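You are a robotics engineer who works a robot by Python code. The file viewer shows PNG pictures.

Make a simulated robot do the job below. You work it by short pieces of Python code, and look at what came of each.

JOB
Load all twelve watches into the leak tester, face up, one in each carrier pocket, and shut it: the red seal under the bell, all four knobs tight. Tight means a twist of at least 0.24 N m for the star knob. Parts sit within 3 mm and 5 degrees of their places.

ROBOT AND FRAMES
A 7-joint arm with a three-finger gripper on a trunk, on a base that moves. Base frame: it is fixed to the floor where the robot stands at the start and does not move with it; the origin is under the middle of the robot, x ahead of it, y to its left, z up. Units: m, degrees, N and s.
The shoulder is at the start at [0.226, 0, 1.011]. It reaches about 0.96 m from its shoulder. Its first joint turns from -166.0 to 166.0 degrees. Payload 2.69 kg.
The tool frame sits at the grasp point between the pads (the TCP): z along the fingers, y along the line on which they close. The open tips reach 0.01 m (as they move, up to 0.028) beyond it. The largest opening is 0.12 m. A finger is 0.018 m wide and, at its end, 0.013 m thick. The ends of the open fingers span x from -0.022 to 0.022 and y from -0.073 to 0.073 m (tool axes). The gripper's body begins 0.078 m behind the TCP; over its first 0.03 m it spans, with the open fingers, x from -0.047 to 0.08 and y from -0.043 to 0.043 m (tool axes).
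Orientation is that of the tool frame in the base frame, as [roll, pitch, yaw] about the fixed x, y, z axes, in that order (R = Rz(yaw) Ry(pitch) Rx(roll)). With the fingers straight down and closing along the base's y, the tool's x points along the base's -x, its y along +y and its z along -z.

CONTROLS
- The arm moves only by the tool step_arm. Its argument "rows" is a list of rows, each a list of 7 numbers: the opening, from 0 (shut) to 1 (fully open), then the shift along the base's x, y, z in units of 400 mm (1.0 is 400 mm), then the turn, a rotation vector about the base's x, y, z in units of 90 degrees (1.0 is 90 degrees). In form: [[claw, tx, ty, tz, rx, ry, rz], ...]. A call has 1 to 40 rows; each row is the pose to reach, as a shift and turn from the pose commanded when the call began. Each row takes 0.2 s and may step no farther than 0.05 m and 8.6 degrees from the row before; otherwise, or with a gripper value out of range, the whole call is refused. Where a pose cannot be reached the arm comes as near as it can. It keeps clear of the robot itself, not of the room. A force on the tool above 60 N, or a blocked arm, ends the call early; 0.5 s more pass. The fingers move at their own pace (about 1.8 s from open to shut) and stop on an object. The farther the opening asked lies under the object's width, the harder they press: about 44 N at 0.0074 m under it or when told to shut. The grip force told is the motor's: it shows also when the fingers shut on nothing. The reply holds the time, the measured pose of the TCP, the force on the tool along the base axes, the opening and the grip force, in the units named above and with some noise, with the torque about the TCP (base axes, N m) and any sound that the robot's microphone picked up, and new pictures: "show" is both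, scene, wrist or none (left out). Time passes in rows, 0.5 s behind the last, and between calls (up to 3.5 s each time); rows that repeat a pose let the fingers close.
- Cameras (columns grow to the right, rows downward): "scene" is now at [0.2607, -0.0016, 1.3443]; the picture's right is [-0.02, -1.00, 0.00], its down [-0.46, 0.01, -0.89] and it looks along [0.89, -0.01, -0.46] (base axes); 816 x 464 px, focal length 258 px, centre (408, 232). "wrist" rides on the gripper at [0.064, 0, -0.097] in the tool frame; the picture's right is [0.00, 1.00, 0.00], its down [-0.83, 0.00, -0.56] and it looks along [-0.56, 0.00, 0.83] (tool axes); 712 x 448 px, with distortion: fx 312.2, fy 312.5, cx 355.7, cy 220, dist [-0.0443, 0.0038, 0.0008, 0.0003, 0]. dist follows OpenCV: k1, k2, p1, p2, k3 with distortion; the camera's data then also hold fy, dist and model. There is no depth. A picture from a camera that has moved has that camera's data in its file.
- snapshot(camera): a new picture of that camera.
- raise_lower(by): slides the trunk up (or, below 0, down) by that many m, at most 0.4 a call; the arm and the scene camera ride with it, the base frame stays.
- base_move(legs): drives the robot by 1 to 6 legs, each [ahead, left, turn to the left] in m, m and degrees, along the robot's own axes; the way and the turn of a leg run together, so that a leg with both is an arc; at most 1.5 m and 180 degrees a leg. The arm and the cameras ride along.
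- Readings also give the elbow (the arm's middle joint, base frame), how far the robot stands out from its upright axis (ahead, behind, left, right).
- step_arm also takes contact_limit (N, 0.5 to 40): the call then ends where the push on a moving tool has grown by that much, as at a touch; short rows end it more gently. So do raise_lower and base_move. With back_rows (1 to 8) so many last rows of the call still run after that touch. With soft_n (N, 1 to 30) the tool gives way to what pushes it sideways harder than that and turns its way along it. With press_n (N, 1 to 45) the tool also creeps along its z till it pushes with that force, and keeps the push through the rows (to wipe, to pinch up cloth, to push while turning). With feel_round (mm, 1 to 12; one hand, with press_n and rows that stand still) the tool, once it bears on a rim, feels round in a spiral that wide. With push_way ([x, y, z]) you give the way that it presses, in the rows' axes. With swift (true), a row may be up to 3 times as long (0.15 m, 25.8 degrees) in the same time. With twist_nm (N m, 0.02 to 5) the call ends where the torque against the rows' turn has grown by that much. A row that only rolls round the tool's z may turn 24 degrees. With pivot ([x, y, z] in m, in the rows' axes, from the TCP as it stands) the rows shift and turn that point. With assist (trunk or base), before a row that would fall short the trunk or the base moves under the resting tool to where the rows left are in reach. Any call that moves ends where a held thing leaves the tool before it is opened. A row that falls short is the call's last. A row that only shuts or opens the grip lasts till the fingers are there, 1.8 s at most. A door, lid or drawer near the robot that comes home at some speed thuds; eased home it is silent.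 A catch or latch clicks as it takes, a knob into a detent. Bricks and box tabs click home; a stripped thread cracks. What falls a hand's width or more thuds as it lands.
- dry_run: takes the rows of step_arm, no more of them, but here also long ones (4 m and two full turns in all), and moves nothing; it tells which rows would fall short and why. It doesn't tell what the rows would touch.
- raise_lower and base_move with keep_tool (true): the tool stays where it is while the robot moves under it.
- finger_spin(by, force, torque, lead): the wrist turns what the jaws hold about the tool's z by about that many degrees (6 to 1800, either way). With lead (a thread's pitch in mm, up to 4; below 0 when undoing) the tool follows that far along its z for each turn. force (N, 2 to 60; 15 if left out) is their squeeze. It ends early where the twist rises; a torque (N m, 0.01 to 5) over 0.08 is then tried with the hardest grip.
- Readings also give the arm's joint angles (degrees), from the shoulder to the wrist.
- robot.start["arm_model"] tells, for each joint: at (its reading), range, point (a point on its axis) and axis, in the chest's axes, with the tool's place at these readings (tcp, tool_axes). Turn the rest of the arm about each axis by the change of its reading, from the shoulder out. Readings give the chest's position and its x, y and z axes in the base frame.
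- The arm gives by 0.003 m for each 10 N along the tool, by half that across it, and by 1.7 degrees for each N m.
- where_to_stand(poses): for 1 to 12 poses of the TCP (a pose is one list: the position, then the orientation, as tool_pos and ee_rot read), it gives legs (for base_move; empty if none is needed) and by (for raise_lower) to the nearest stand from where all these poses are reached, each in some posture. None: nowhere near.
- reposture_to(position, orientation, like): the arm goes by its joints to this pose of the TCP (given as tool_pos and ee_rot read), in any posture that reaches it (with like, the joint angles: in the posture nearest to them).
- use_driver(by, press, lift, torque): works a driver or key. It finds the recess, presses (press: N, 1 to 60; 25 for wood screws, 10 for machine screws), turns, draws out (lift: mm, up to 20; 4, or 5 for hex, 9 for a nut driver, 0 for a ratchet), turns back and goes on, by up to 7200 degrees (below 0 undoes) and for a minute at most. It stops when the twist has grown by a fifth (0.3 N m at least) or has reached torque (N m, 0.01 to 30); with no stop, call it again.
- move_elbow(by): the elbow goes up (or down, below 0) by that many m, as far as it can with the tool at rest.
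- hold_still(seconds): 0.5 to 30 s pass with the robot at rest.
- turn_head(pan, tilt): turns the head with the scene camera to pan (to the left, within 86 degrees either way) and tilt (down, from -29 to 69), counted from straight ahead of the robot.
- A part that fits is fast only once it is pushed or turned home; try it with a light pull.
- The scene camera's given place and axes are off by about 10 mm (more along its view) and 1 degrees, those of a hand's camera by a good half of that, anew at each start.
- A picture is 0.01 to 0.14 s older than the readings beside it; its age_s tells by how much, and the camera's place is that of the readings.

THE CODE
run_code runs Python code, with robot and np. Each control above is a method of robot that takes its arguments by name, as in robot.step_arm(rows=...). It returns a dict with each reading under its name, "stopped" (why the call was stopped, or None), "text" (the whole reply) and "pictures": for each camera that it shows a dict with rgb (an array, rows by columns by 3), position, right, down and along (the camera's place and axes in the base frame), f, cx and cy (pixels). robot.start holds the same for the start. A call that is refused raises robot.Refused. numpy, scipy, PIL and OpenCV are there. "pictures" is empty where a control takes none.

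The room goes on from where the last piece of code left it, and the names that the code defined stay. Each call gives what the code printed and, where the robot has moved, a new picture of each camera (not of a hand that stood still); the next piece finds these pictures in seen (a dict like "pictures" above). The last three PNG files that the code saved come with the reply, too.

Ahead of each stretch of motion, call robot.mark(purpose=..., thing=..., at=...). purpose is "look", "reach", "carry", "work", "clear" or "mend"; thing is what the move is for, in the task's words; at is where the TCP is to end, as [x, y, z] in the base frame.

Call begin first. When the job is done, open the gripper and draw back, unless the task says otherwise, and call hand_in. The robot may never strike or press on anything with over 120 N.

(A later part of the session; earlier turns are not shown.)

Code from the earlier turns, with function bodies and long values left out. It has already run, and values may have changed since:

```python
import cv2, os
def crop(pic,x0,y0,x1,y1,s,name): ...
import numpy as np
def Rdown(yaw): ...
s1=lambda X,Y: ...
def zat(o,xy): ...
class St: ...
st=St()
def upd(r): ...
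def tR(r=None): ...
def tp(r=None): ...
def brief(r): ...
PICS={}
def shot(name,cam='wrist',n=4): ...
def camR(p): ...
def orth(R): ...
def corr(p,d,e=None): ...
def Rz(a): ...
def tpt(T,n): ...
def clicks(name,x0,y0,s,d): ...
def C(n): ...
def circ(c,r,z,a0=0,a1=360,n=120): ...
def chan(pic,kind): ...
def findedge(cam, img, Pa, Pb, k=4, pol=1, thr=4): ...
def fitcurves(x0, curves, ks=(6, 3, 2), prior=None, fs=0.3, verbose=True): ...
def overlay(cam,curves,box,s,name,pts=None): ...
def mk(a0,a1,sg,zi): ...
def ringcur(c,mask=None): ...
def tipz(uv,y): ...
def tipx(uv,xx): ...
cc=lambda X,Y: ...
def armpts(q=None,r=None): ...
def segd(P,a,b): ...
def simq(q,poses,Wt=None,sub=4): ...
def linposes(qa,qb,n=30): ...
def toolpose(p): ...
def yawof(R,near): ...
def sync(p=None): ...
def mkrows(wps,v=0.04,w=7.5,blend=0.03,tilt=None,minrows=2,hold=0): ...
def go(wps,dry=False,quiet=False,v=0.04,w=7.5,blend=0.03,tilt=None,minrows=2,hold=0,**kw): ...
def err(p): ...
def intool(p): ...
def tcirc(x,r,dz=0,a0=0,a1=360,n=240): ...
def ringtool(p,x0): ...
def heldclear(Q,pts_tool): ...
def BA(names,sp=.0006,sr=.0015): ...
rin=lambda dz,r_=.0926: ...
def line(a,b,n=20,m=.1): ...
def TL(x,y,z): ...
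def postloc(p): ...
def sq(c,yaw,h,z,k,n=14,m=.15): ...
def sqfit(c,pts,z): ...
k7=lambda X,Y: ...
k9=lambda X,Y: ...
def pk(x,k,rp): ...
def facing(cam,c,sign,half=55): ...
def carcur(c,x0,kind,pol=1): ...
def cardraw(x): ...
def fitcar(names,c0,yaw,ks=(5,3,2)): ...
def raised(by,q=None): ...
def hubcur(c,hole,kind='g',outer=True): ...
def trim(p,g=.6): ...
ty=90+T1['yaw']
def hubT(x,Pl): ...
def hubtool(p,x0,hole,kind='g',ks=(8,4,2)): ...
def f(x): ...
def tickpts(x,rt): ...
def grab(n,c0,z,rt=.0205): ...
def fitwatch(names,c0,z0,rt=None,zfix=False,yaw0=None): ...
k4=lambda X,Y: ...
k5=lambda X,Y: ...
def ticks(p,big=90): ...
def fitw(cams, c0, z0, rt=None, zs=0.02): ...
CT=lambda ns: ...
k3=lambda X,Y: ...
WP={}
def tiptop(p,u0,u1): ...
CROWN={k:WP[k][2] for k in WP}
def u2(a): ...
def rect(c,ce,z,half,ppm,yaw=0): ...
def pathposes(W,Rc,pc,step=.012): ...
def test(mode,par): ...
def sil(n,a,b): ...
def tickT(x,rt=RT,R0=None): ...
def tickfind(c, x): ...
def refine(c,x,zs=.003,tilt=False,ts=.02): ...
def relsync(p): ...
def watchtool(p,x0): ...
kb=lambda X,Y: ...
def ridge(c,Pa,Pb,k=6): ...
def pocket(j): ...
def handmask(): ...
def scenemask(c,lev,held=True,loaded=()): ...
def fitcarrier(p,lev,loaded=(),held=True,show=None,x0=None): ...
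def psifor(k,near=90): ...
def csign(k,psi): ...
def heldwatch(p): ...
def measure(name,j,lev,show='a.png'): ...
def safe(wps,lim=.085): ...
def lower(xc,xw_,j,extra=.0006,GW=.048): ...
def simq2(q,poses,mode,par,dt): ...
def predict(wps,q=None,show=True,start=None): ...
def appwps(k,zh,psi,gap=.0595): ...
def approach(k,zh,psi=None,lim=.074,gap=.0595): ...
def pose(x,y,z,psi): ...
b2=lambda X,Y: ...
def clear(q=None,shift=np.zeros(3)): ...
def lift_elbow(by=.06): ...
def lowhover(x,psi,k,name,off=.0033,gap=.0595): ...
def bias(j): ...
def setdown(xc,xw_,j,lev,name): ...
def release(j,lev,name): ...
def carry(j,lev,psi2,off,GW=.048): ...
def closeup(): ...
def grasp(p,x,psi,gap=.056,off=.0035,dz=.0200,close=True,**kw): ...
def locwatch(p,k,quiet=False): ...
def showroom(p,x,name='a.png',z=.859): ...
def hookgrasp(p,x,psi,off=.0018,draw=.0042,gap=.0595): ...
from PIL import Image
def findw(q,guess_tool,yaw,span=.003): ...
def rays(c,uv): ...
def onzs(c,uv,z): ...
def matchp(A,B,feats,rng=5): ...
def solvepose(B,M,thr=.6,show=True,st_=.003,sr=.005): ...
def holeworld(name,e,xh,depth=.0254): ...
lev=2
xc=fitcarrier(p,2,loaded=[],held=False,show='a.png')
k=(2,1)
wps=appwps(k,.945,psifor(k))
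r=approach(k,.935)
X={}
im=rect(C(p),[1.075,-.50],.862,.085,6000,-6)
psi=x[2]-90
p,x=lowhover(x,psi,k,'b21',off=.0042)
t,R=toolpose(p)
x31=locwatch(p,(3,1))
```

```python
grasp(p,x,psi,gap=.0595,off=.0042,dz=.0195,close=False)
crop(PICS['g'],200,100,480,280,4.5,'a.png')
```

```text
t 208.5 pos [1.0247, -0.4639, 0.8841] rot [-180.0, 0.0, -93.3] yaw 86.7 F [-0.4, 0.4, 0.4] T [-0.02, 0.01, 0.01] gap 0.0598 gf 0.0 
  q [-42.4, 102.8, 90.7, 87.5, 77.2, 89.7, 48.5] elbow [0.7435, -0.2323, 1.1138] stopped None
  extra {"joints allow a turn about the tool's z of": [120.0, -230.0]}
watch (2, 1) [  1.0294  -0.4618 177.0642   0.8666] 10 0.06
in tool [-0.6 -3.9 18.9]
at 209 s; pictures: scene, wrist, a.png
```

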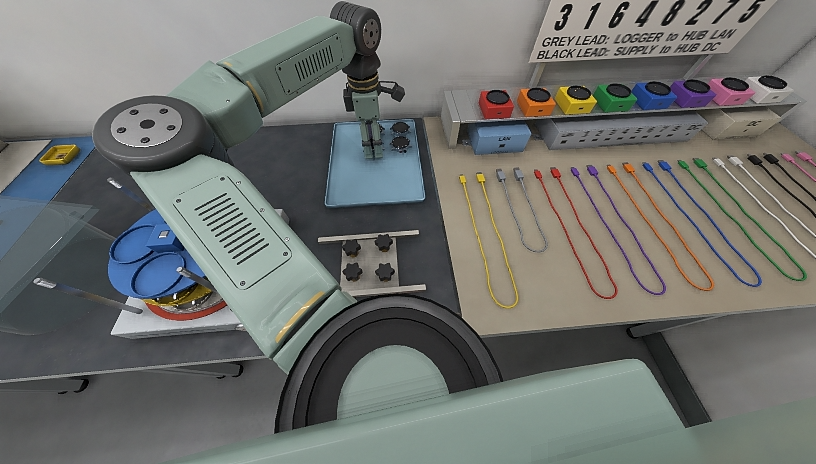

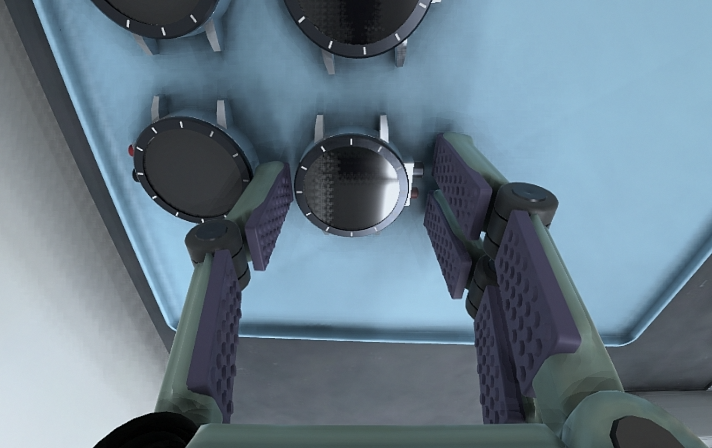

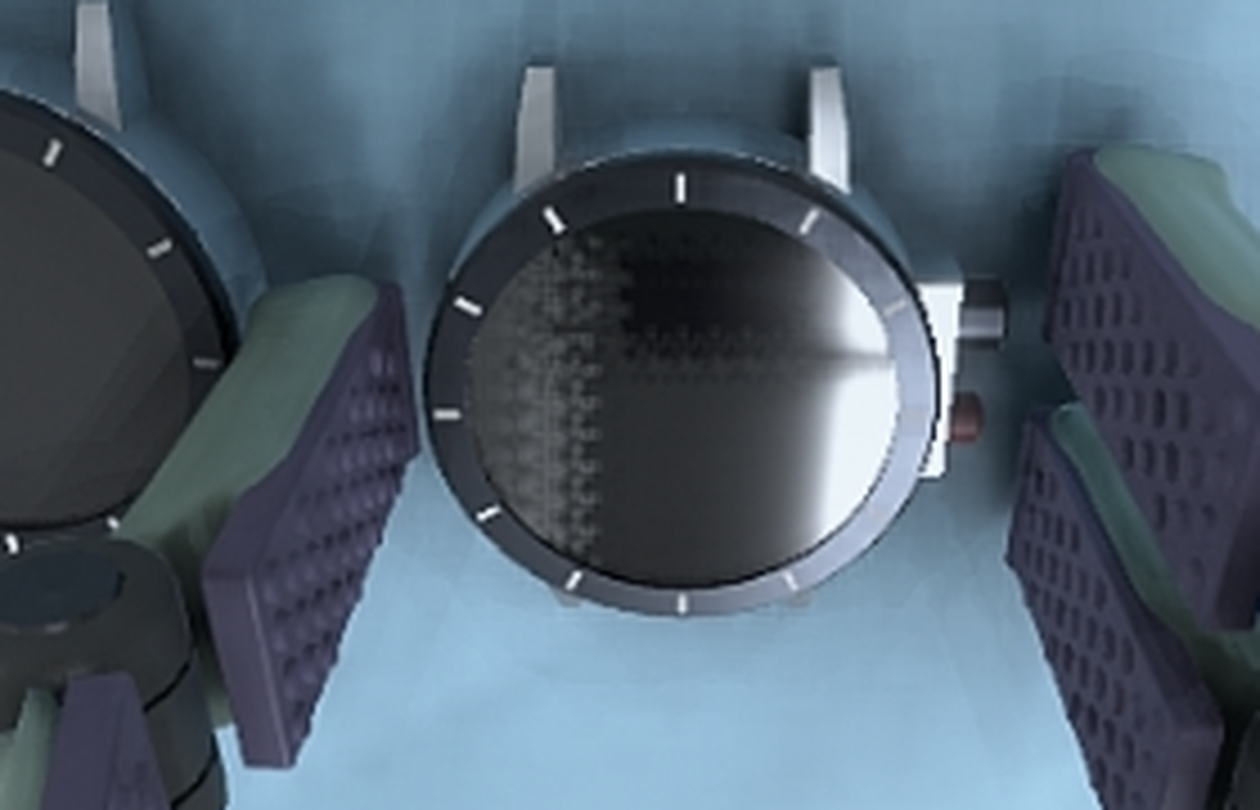

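```python
r=go([[*st.cp,st.cyaw,.048]],minrows=1,hold=1)
q=shot('h');t,R=toolpose(q);best=None
for dyaw in(0,-4,4,-8,8):
    x2,o=findw(q,[-.0006,-.003,.019],x[2]+dyaw,span=.0015)
crop(q,200,100,480,280,4.5,'a.png')
```

```text
t 209.7 pos [1.0246, -0.4639, 0.8842] rot [-180.0, 0.0, -93.3] yaw 86.7 F [-0.2, 1.1, 0.9] T [-0.01, -0.04, 0.03] gap 0.0533 gf 25.5 
  q [-42.4, 102.8, 90.7, 87.6, 77.2, 89.7, 48.5] elbow [0.7433, -0.2344, 1.1141] stopped None
  extra {'mean force': [-0.32, -0.04, 0.15], "joints allow a turn about the tool's z of": [120.0, -230.0]}
[  1.0287  -0.4619 177.0836   0.8669] tilt [-0.2  0.1] 11 0.03 in tool [-0.4 -3.3 18.7]
[  1.0287  -0.4619 177.0843   0.8669] tilt [-0.2  0.1] 11 0.03 in tool [-0.4 -3.3 18.7]
[  1.0287  -0.4619 177.0824   0.8669] tilt [-0.2  0.2] 11 0.03 in tool [-0.4 -3.3 18.7]
[  1.0287  -0.4619 177.0861   0.8669] tilt [-0.2  0.1] 11 0.03 in tool [-0.4 -3.3 18.7]
[  1.0287  -0.4619 177.0747   0.8668] tilt [-0.2 -0.1] 11 0.03 in tool [-0.4 -3.3 18.8]
at 210 s; pictures: scene, wrist, a.png
```

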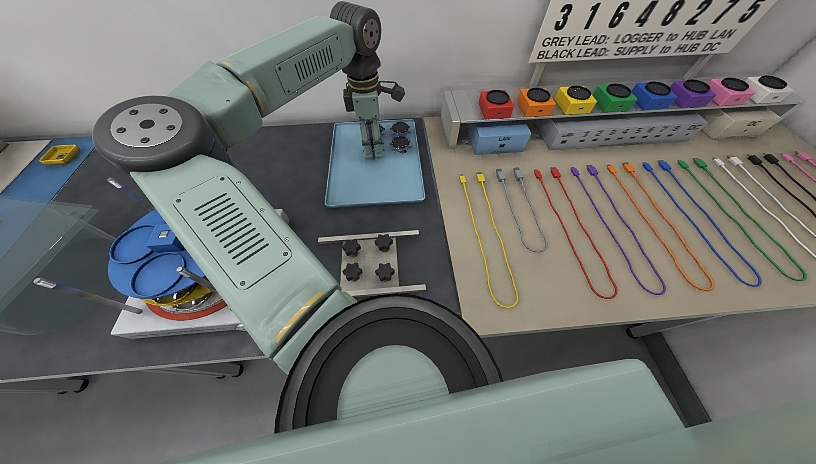

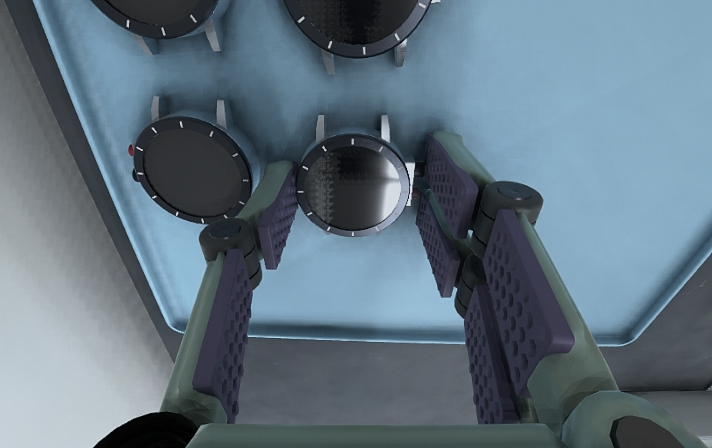

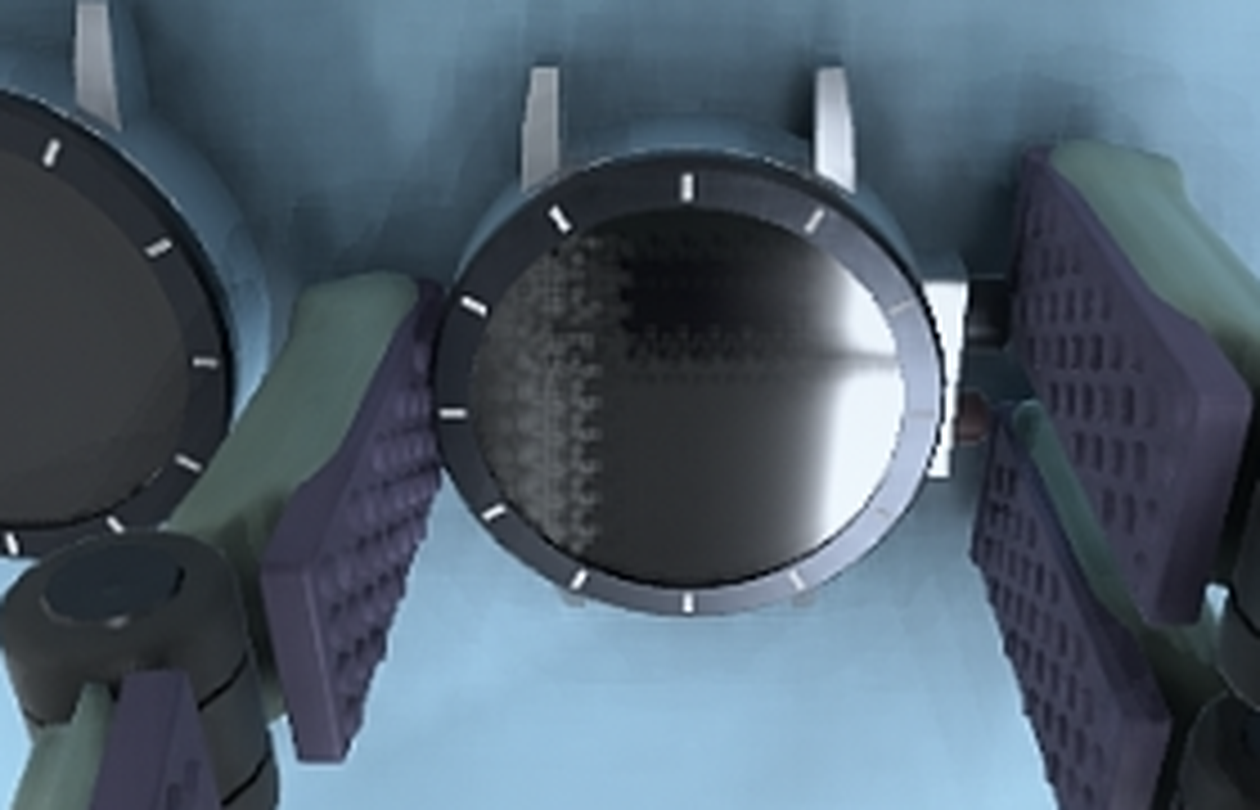

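```python
st.off=o.copy();st.dyaw=(x2[2]+90-yawof(R,0)+90)%180-90;print(st.dyaw)
_scenemask0=scenemask
def scenemask(c,lev,held=True,loaded=()):
    m=_scenemask0(c,lev,held and st.off[1]>0,loaded).astype(np.uint8)
    if held and st.off[1]<0: cv2.fillPoly(m,[np.array([(292,165),(312,108),(394,108),(406,152),(428,158),(426,210),(388,242),(320,242),(292,210)])],0)
    return m.astype(bool)
j=90
r=carry(j,lev,ty,st.off);print('clear',clear())
xc,xw_,d,h=measure('d21',j,lev)
```

```text
0.1940878172098337
predicted clearance 0.094 end q [-109.  111.   75.  102.   66.   99.   98.]
t 213.7 pos [0.7354, -0.0782, 1.007] rot [180.0, -0.2, -95.1] yaw 84.9 F [0.0, 0.3, -0.1] T [-0.01, -0.01, 0.01] gap 0.0533 gf 24.6 
  q [-108.3, 108.2, 72.8, 102.8, 67.9, 101.9, 96.0] elbow [0.3869, -0.1169, 1.1541] stopped None
  extra {"joints allow a turn about the tool's z of": [80.0, -20.0]}
clear [0.255 0.196]
n [25, 21, 27, 0, 14, 0, 0, 3, 0, 20, 28, 0, 0, 0, 0] med res 0.28
held [-0.4 -3.4 18.7] yaw -4.9 tilt [-0.1  0.3] 12 0.05
d21 carrier [ 0.7339 -0.1298 -5.1921  0.9655] offset mm [0.3 2.7] height mm 9.3
at 214 s; pictures: scene, wrist, a.png
```

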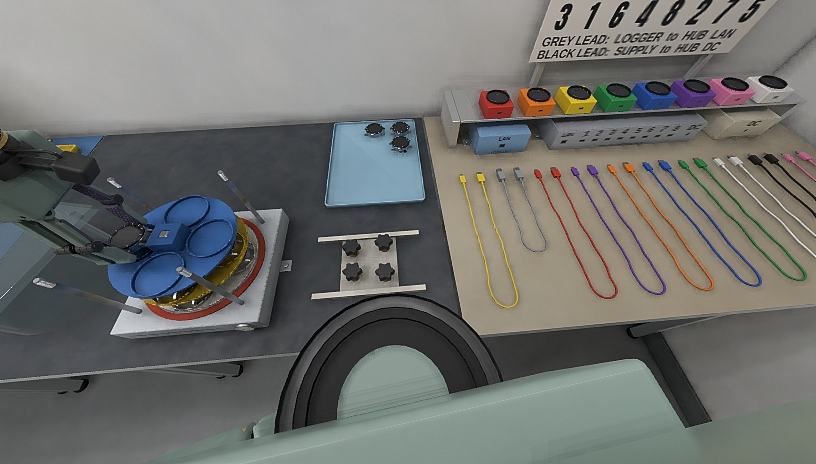

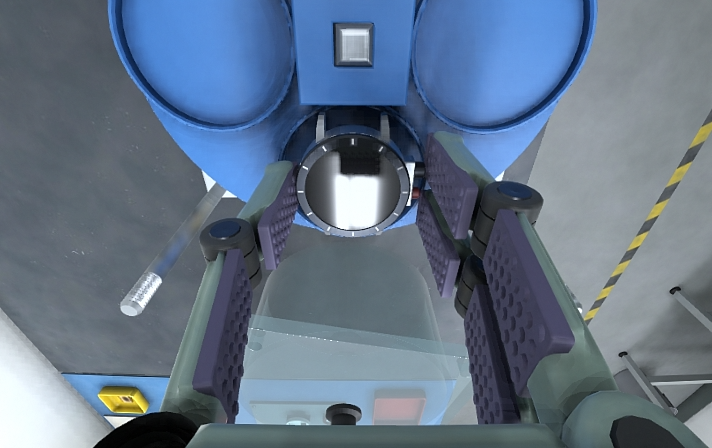

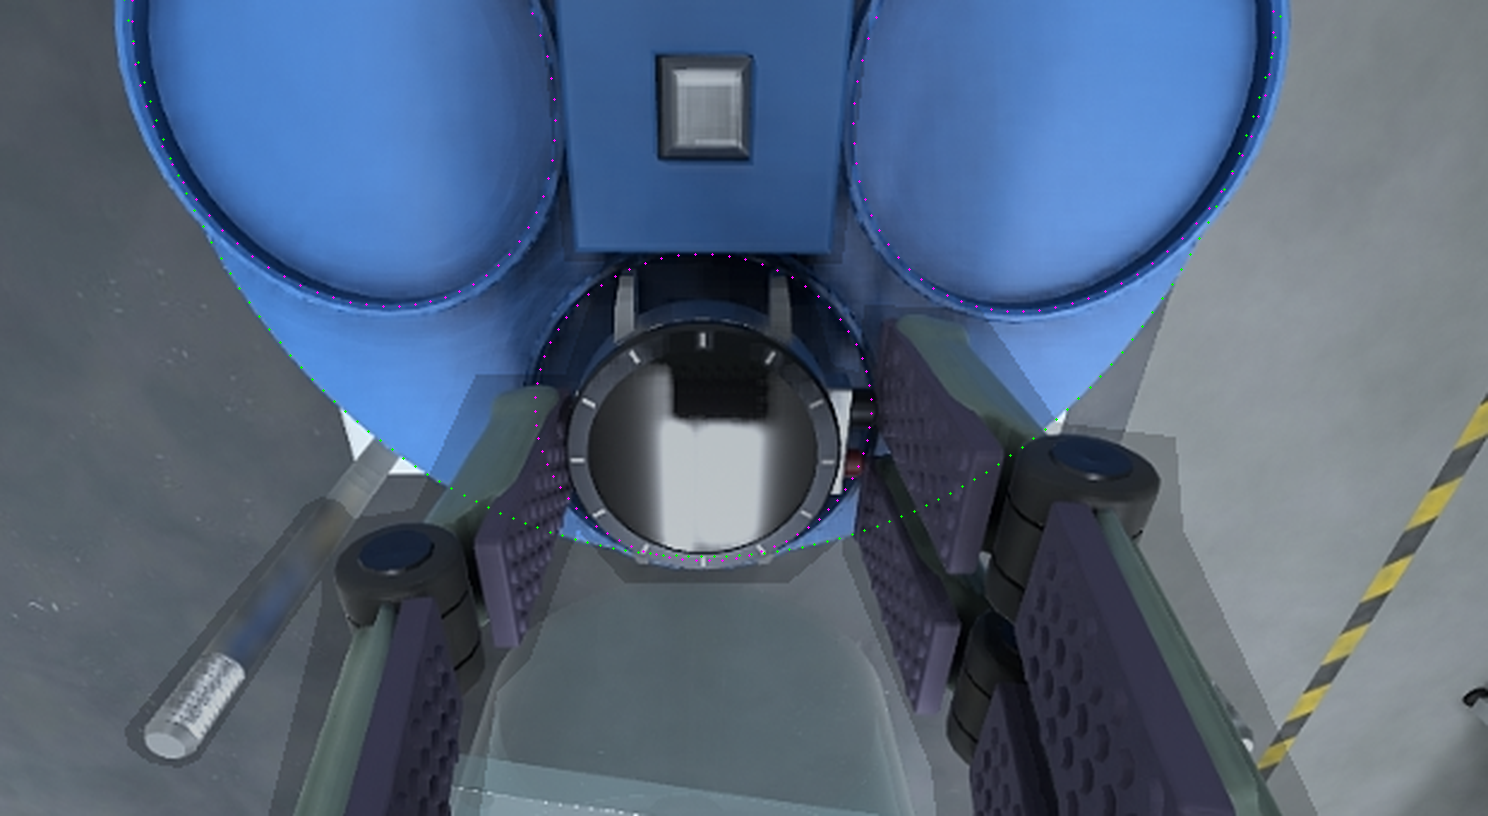

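```python
def holefit(name,xc):
    c=C(name);Ig=c['rgb'].astype(float);I=Ig[...,2]-Ig[...,0];z=xc[3]+.022
    cur=[(c,I,lambda x,k=k:(sq(x[:2],x[2],x[3],z,k),sq(x[:2],x[2],x[3]+.001,z,k)),1,10) for k in range(4)]
    y=fitcurves([*xc[:3],.0063],cur,ks=(6,3,2),prior=lambda x:np.array([(x[2]-xc[2])/.3]),verbose=False)
    print('hole - fit mm',((y[:2]-xc[:2])*1000).round(2),'size',round(y[3]*2000,1));return y
y=holefit('cb7',fitcarrier(PICS['cb7'],2,held=False));y=holefit('d21',xc)
assert np.linalg.norm(y[:2]-xc[:2])<.0008
setdown(xc,xw_,j,lev,'21')
```

```text
n [15, 19, 19, 29, 10, 40, 40, 9, 22, 7, 11, 17, 20, 21, 34] med res 0.21
hole - fit mm [0.12 0.2 ] size 12.6
hole - fit mm [-0.03 -0.08] size 12.8
n [26, 14, 24, 1, 16, 0, 0, 7, 0, 16, 26, 0, 0, 0, 0, 0] med res 0.23
held [-0.4 -3.4 18.7] yaw -4.8 tilt [0.  0.4] 12 0.05
e121 carrier [ 0.7338 -0.1305 -5.1426  0.9657] offset mm [-0.1 -0.9] height mm 4.0
t 216.1 pos [0.7362, -0.0739, 0.9989] rot [180.0, -0.3, -95.1] yaw 84.9 F [0.0, 0.2, 1.2] T [-0.01, 0.03, -0.01] gap 0.0533 gf 25.9 
  q [-108.3, 107.3, 73.6, 103.0, 68.8, 101.4, 96.2] elbow [0.3856, -0.1119, 1.1515] stopped None
  extra {'mean force': [0.17, -0.33, 1.42], "joints allow a turn about the tool's z of": [80.0, -30.0]}
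n [26, 22, 24, 2, 16, 0, 0, 4, 0, 16, 24, 0, 0, 0, 0, 0] med res 0.22
held [-0.4 -3.4 18.8] yaw -5.0 tilt [0.  0.3] 12 0.07
e21 carrier [ 0.7339 -0.1309 -5.2609  0.9654] offset mm [-0. -1.] height mm 0.0
n [26, 24, 24, 1, 16, 0, 0, 5, 0, 18, 26, 0, 0, 0, 0, 0] med res 0.29
held [-0.6 -2.7 19.5] yaw -4.8 tilt [-1.4  0.3] 11 0.11
f21 carrier [ 0.7334 -0.1303 -5.3567  0.9645] offset mm [ 0.2 -1.2] height mm -1.5
seated {0: [90, -90, 180, 0], 1: [90, -90, 0, 180], 2: [90]}
at 217 s; pictures: scene, wrist, a.png
```

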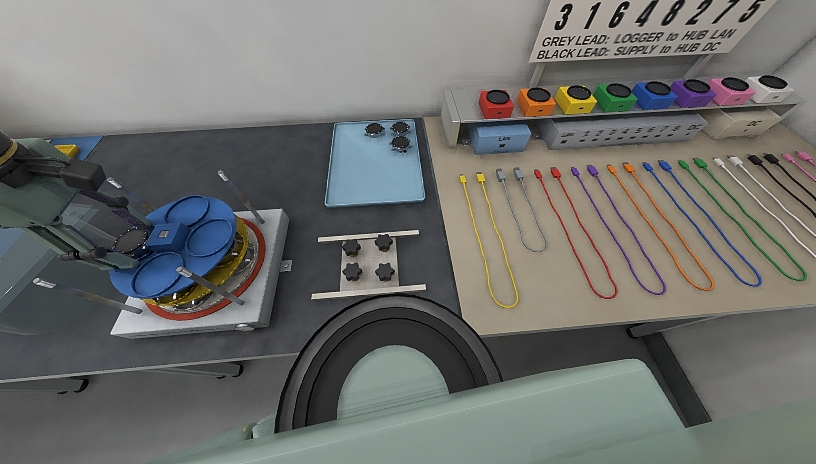

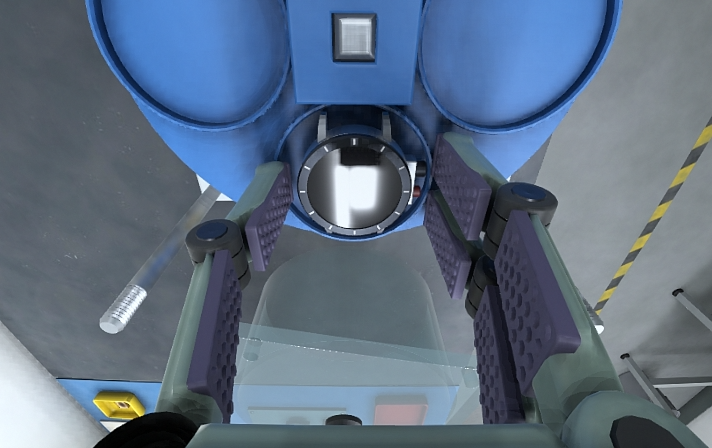

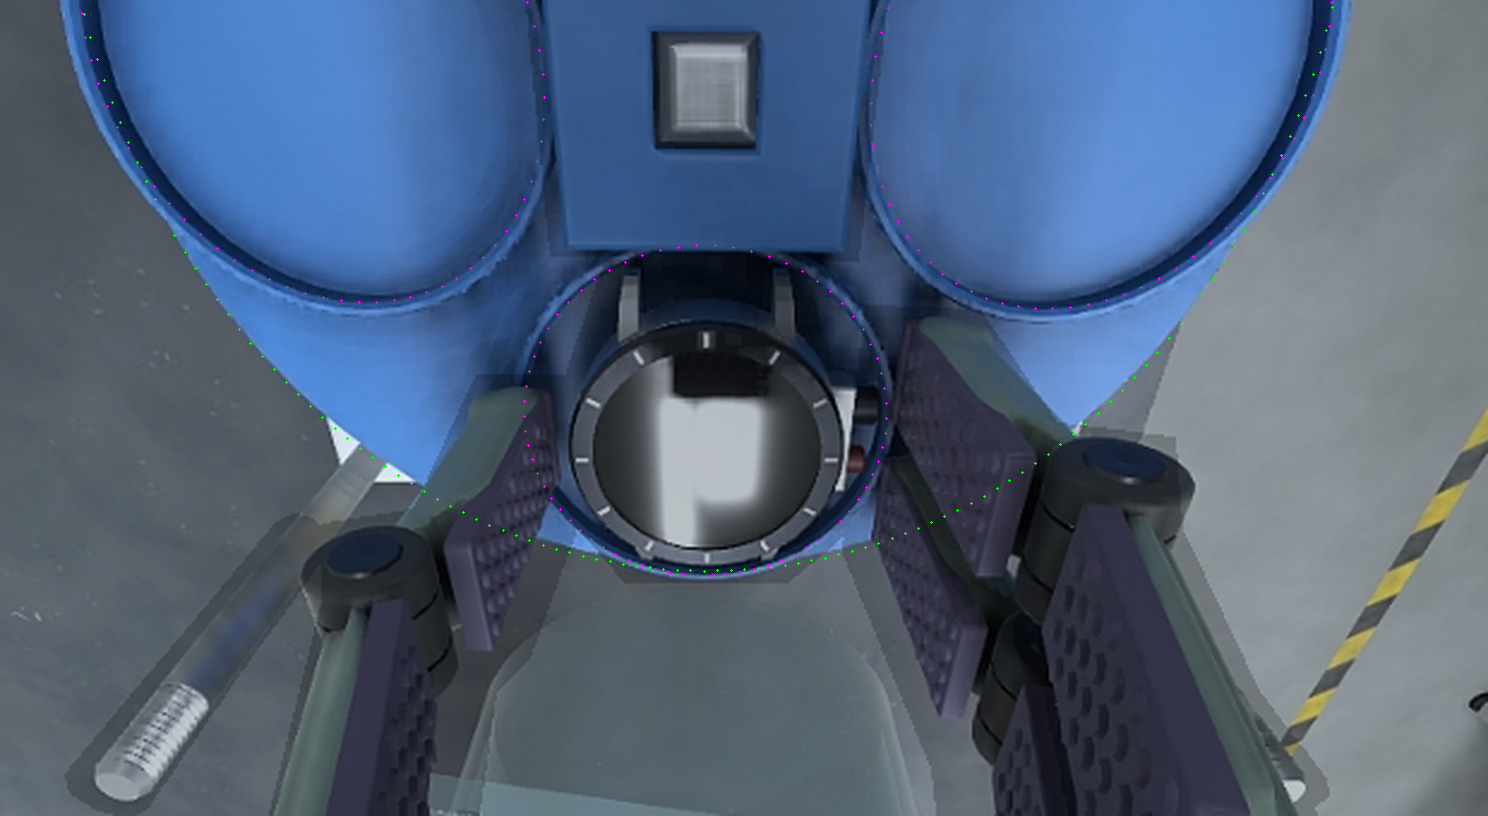

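```python
k=(3,1);print(psifor(k))
WP[k][:2]-=.0072*u2(CROWN[k])
r=approach(k,.915)
WP[k][:2]+=.0072*u2(CROWN[k])
p=shot('a31');x=locwatch(p,k);t,R=toolpose(p);print('in tool',(R.T@(np.r_[x[:2],x[3]]-t)*1000).round(1))
showroom(p,x,z=.862)
```

```text
82.83237079525745
predicted clearance 0.104 end q [-32. 103.  90.  68.  78.  95.  61.]
t 221.6 pos [1.0896, -0.4743, 0.9152] rot [180.0, -0.1, -97.1] yaw 82.9 F [-0.2, 0.4, -0.8] T [0.03, -0.01, 0.0] gap 0.0594 gf 0.1 
  q [-31.6, 104.4, 92.5, 67.7, 75.7, 93.2, 61.3] elbow [0.7769, -0.2911, 1.1211] stopped None
  extra {"joints allow a turn about the tool's z of": [110.0, -240.0]}
clear [0.116 0.115]
watch (3, 1) [ 1.0932 -0.4722 -7.3491  0.8669] 12 0.07
in tool [-1.5 -3.2 48.7]
at 222 s; pictures: scene, wrist, a.png
```

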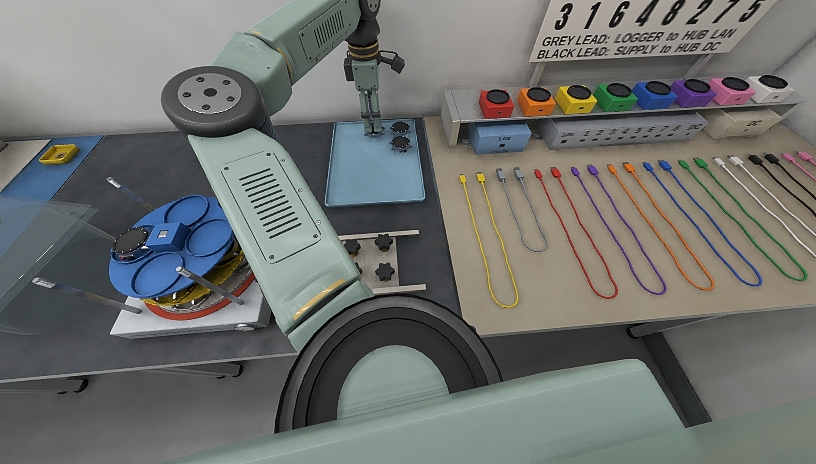

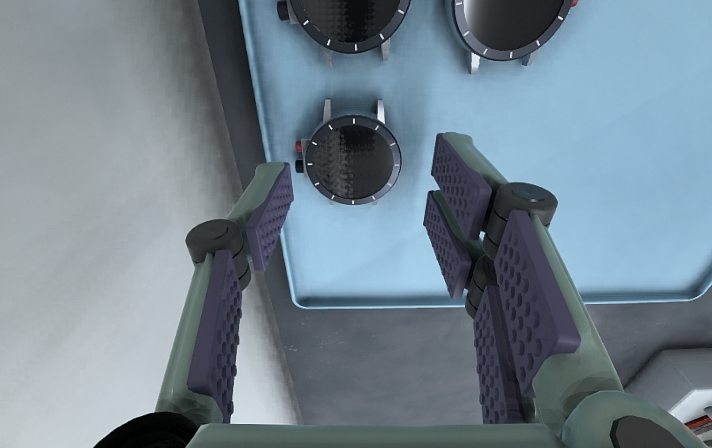

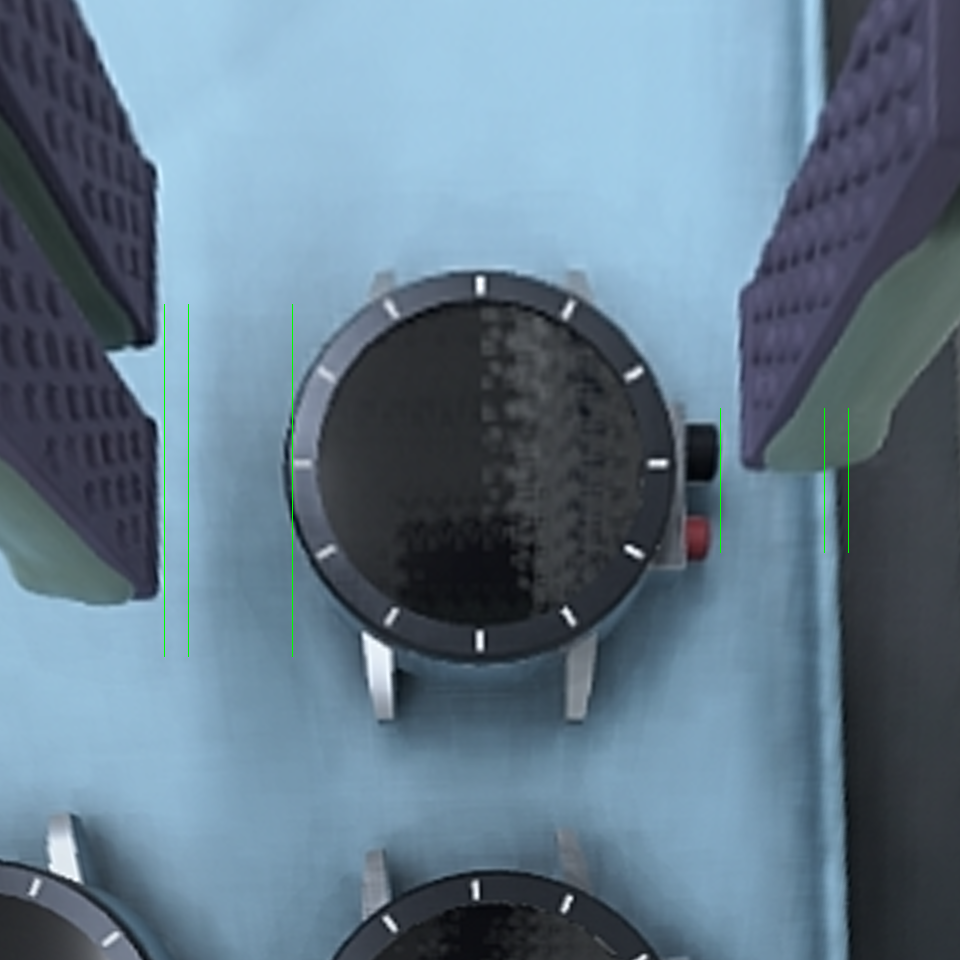

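```python
def nudge_in(p,x):
    relsync(p);psi=x[2]+90;g=x[:2]-.0038*u2(x[2])
    r=go([[*g,x[3]+.036,psi,.0595],[*g,x[3]+.0255,psi,.0595]],v=.012,blend=.003,quiet=True)
    q=shot('n1');x2,o=findw(q,[0,-.0038,.0255],x[2]);print(r['force']);return q,x2,o
def nudge(q,x2,o,by=.005):
    relsync(q);a=st.cp.copy();psi=st.cyaw;uu=u2(psi-90);z=a[2]-(o[2]-.0233);dr=(o[1]+.0067)+by
    b=a[:2]+(st.cR@np.array([o[0],0,0]))[:2]*.8
    robot.mark(purpose='work',thing='watch',at=[*(b-dr*uu),z])
    r=go([[*b,z,psi,.0595],[*(b-dr*uu),z,psi,.0595]],v=.004,blend=.0008,hold=0,quiet=True);print(r['force'])
    q=shot('n2');x3,o3=findw(q,[0,-.0067,.0233],x2[2]);return q,x3,o3
q,x2,o=nudge_in(p,x)
assert abs(o[2]-.0255)<.0016 and -.0058<o[1]<-.001
q,x3,o3=nudge(q,x2,o,.005)
showroom(q,x3[:4],z=.862)
```

```text
[ 1.0928 -0.4713 -7.2965  0.8662] tilt [-0.1 -0.2] 11 0.05 in tool [ 2.2 -3.2 26.3]
[0.1, -0.2, -0.3]
[2.3, -0.3, 1.9]
[ 1.0888 -0.4722 -7.0594  0.8656] tilt [-0.3  0.1] 12 0.05 in tool [ 0.9 -6.4 23.6]
at 224 s; pictures: scene, wrist, a.png
```

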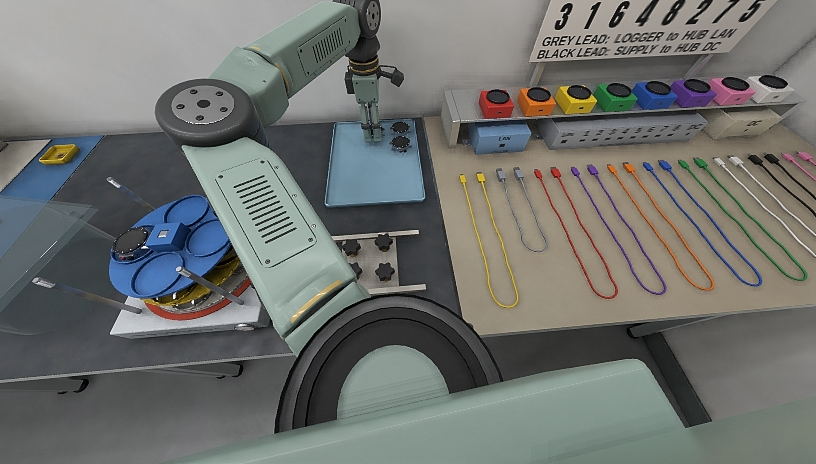

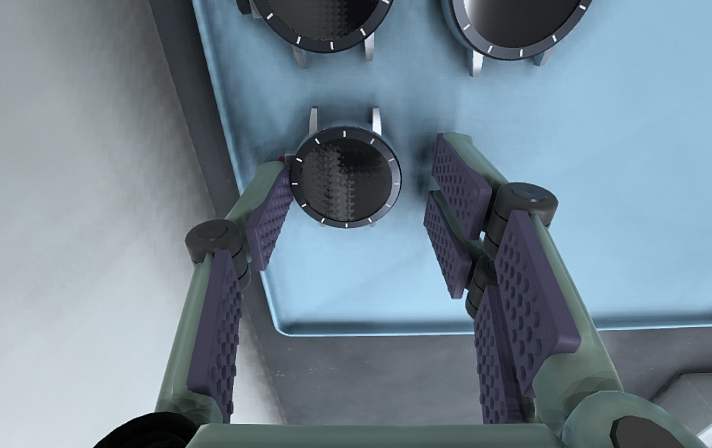

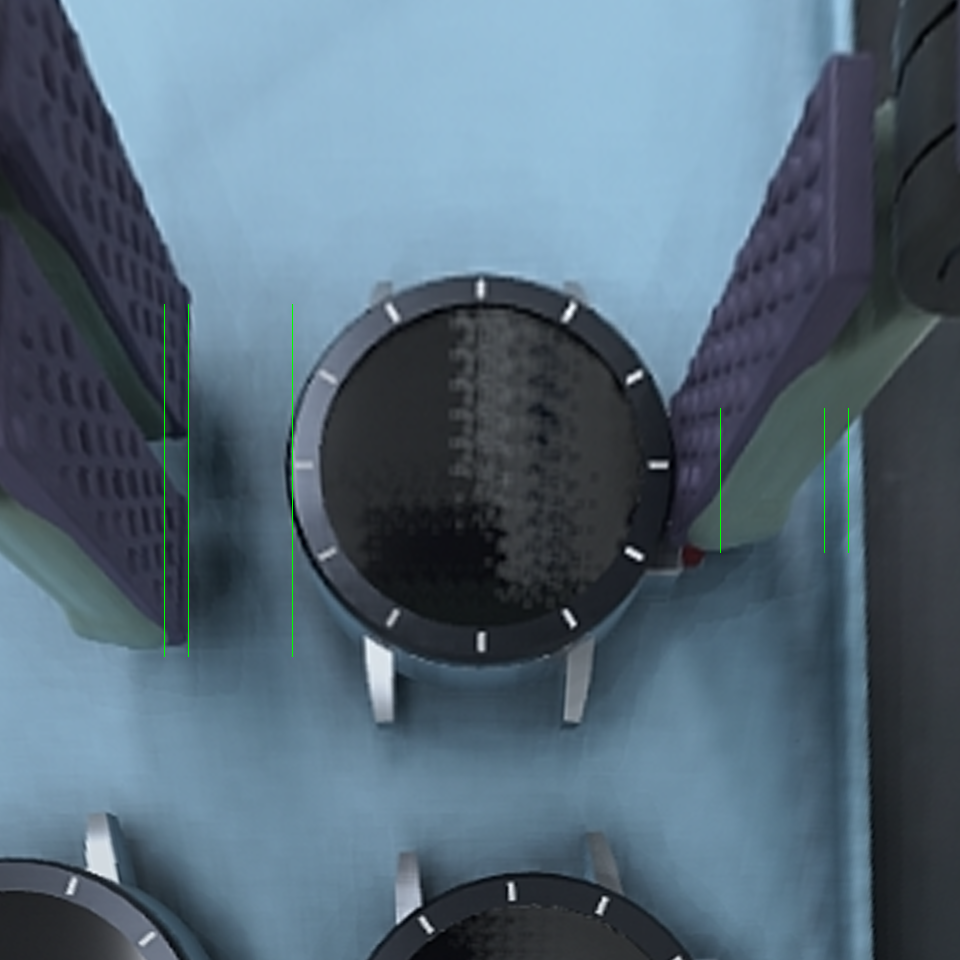

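```python
def back_and_grip(q,x3):
    global x
    x=x3[:4].copy();WP[k][:2]=x[:2];relsync(q);psi=st.cyaw;g=x[:2]+.0019*u2(x[2])
    robot.mark(purpose='reach',thing='watch',at=[*g,x[3]+.0197])
    r=go([[*g,st.cp[2]+.0003,psi,.0595]],v=.005,quiet=True)
    q=shot('n3');x2,o=findw(q,[0,.0016,.0235],x[2]);assert .0002<o[1]<.0032
    x=x2[:4].copy();a=st.cp+st.cR@np.array([o[0]*.7,(o[1]-.0015)*.8,o[2]-.0199])
    r=go([[*a,st.cyaw,.0595]],v=.003,hold=1,quiet=True);print(r['force'])
    q=shot('g');x2,o=findw(q,[0,.0015,.0197],x[2]);st.pre=o;x=x2[:4].copy()
    assert r['force'][2]<1.8 and abs(o[2]-.0197)<.001 and np.abs(x2[4:]).max()<.02
    return closeup()
back_and_grip(q,x3)
```

```text
[  1.0903  -0.4676 -15.1217   0.8684] tilt [0.2 3.2] 12 0.05 in tool [-4.  -0.5 22.1]
Traceback (most recent call last):
  File "code138", line 12, in <module>
    back_and_grip(q,x3)
    ~~~~~~~~~~~~~^^^^^^
  File "code138", line 6, in back_and_grip
    q=shot('n3');x2,o=findw(q,[0,.0016,.0235],x[2]);assert .0002<o[1]<.0032
                                                           ^^^^^^^^^^^^^^^^
AssertionError
at 225 s; pictures: scene, wrist
```

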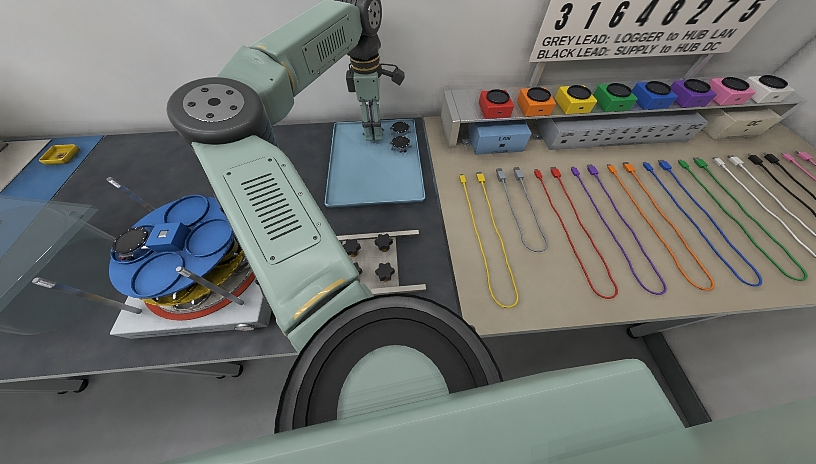

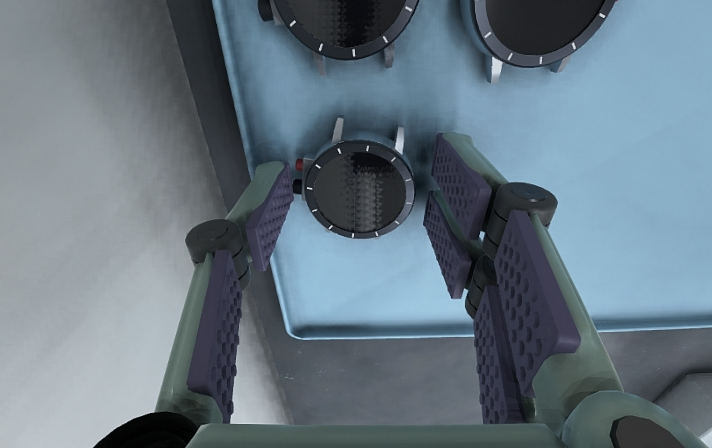

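```python
q=PICS['n3'];x2,o=findw(q,[-.004,-.0005,.022],-15.);brief(st.r);print(toolpose(q)[0],toolpose(PICS['n2'])[0],st.cp)
crop(q,210,100,470,280,4.5,'b.png');xx=x2[:4].copy();xx[2]=-6;showroom(q,xx,z=.862)
```

```text
[  1.0903  -0.4677 -15.0768   0.8687] tilt [0.  3.2] 12 0.04 in tool [-3.9 -0.5 21.9]
t 225.1 pos [1.0894, -0.4732, 0.8889] rot [179.8, 0.0, -97.5] yaw 82.5 F [-0.3, 0.5, 0.5] T [0.01, -0.02, -0.01] gap 0.0592 gf 0.1 
  q [-32.0, 102.6, 93.6, 69.1, 76.9, 91.3, 61.2] elbow [0.7805, -0.2871, 1.1106] stopped None
  extra {"joints allow a turn about the tool's z of": [110.0, -240.0]}
[ 1.0894 -0.4716  0.8905] [ 1.0825 -0.4704  0.8892] [ 1.0907 -0.4724  0.8895]
at 225 s; pictures: b.png, a.png
```

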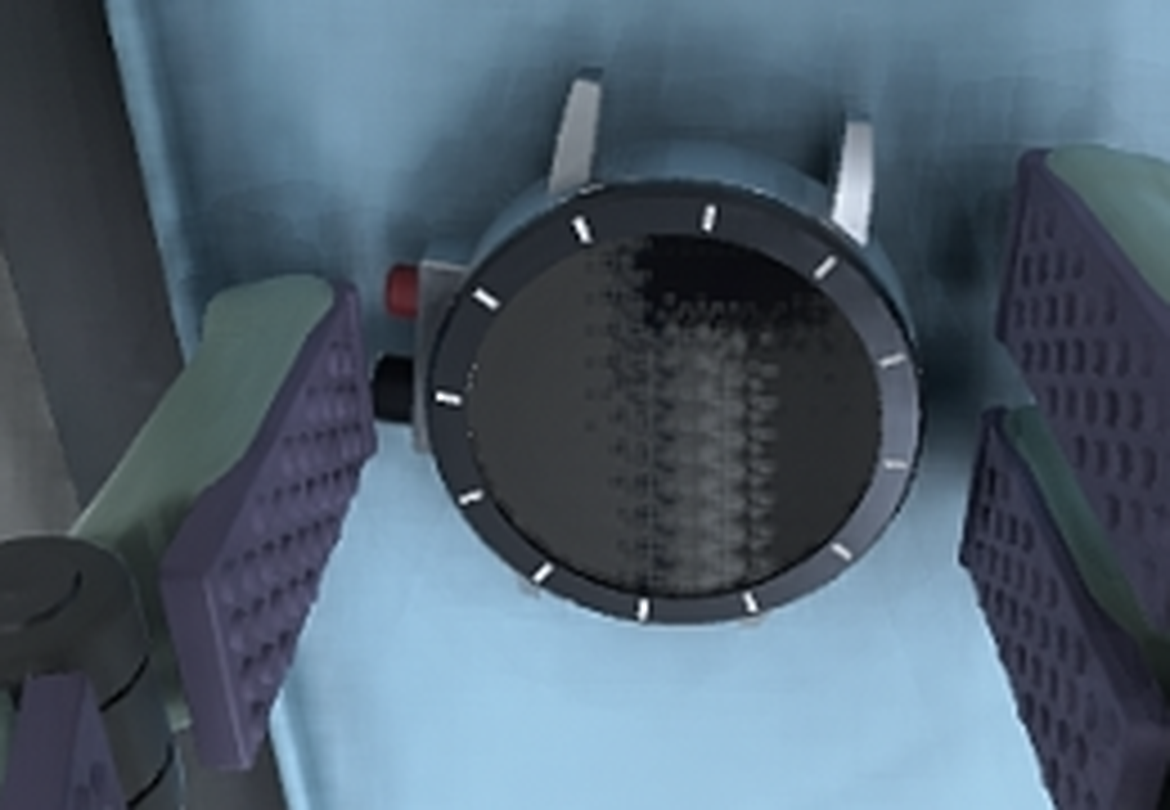

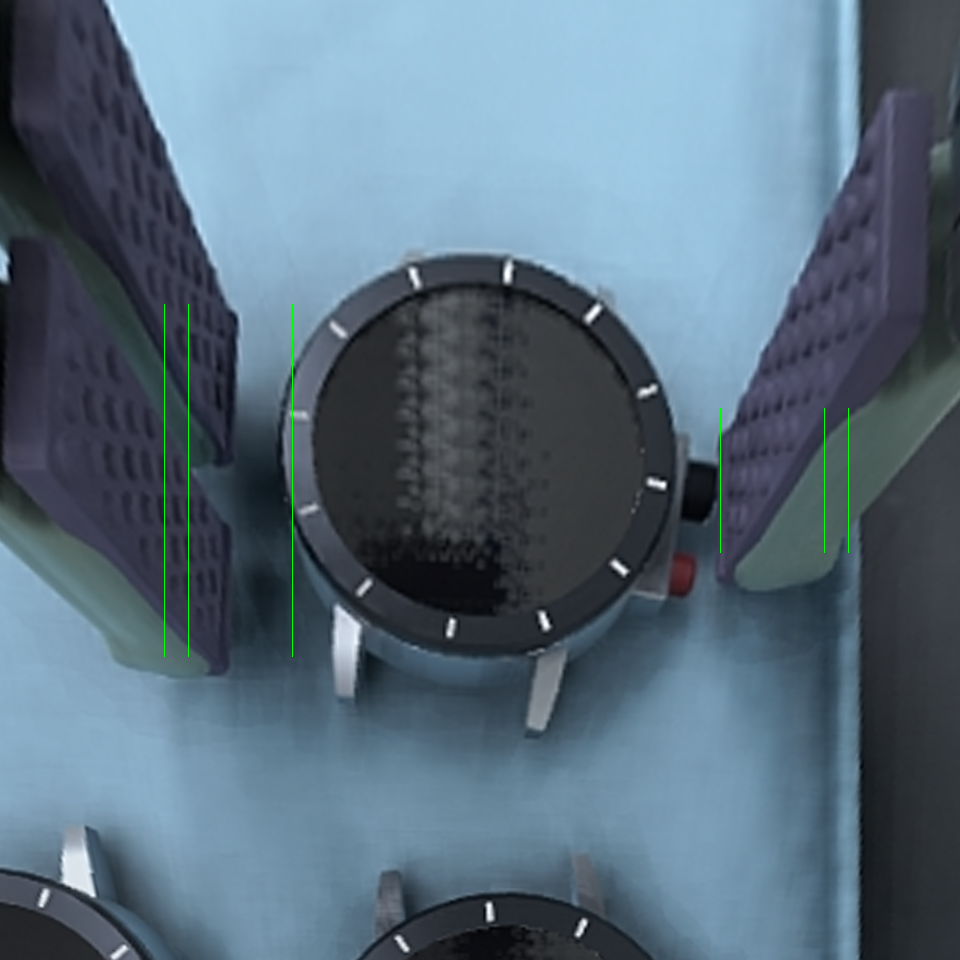

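```python
relsync(q);a=st.cp.copy();R_=st.cR
a1=a+R_@np.array([0,-.0013,-.0008]);a2=a1+R_@np.array([-.0033,0,0])
robot.mark(purpose='mend',thing='watch',at=list(a2))
r=go([[*a1,st.cyaw,.0595],[*a2,st.cyaw,.0595]],v=.002,blend=.0004)
q=shot('n4');x2,o=findw(q,[-.0005,.0015,.0235],-15.)
crop(q,210,100,470,280,4.5,'b.png');xx=x2[:4].copy();xx[2]=-6;showroom(q,xx,z=.862)
```

```text
t 226.1 pos [1.0916, -0.4701, 0.8901] rot [179.8, 0.0, -97.5] yaw 82.5 F [0.9, 0.7, -0.2] T [0.03, -0.03, 0.01] gap 0.0592 gf 0.1 
  q [-32.0, 102.6, 93.6, 68.6, 77.0, 91.4, 61.7] elbow [0.7805, -0.2871, 1.1106] stopped None
  extra {"joints allow a turn about the tool's z of": [110.0, -240.0]}
[  1.0901  -0.47   -14.9074   0.8653] tilt [ 0.1 -0.3] 11 0.07 in tool [-0.6  1.6 24.2]
at 226 s; pictures: scene, wrist, b.png, a.png
```

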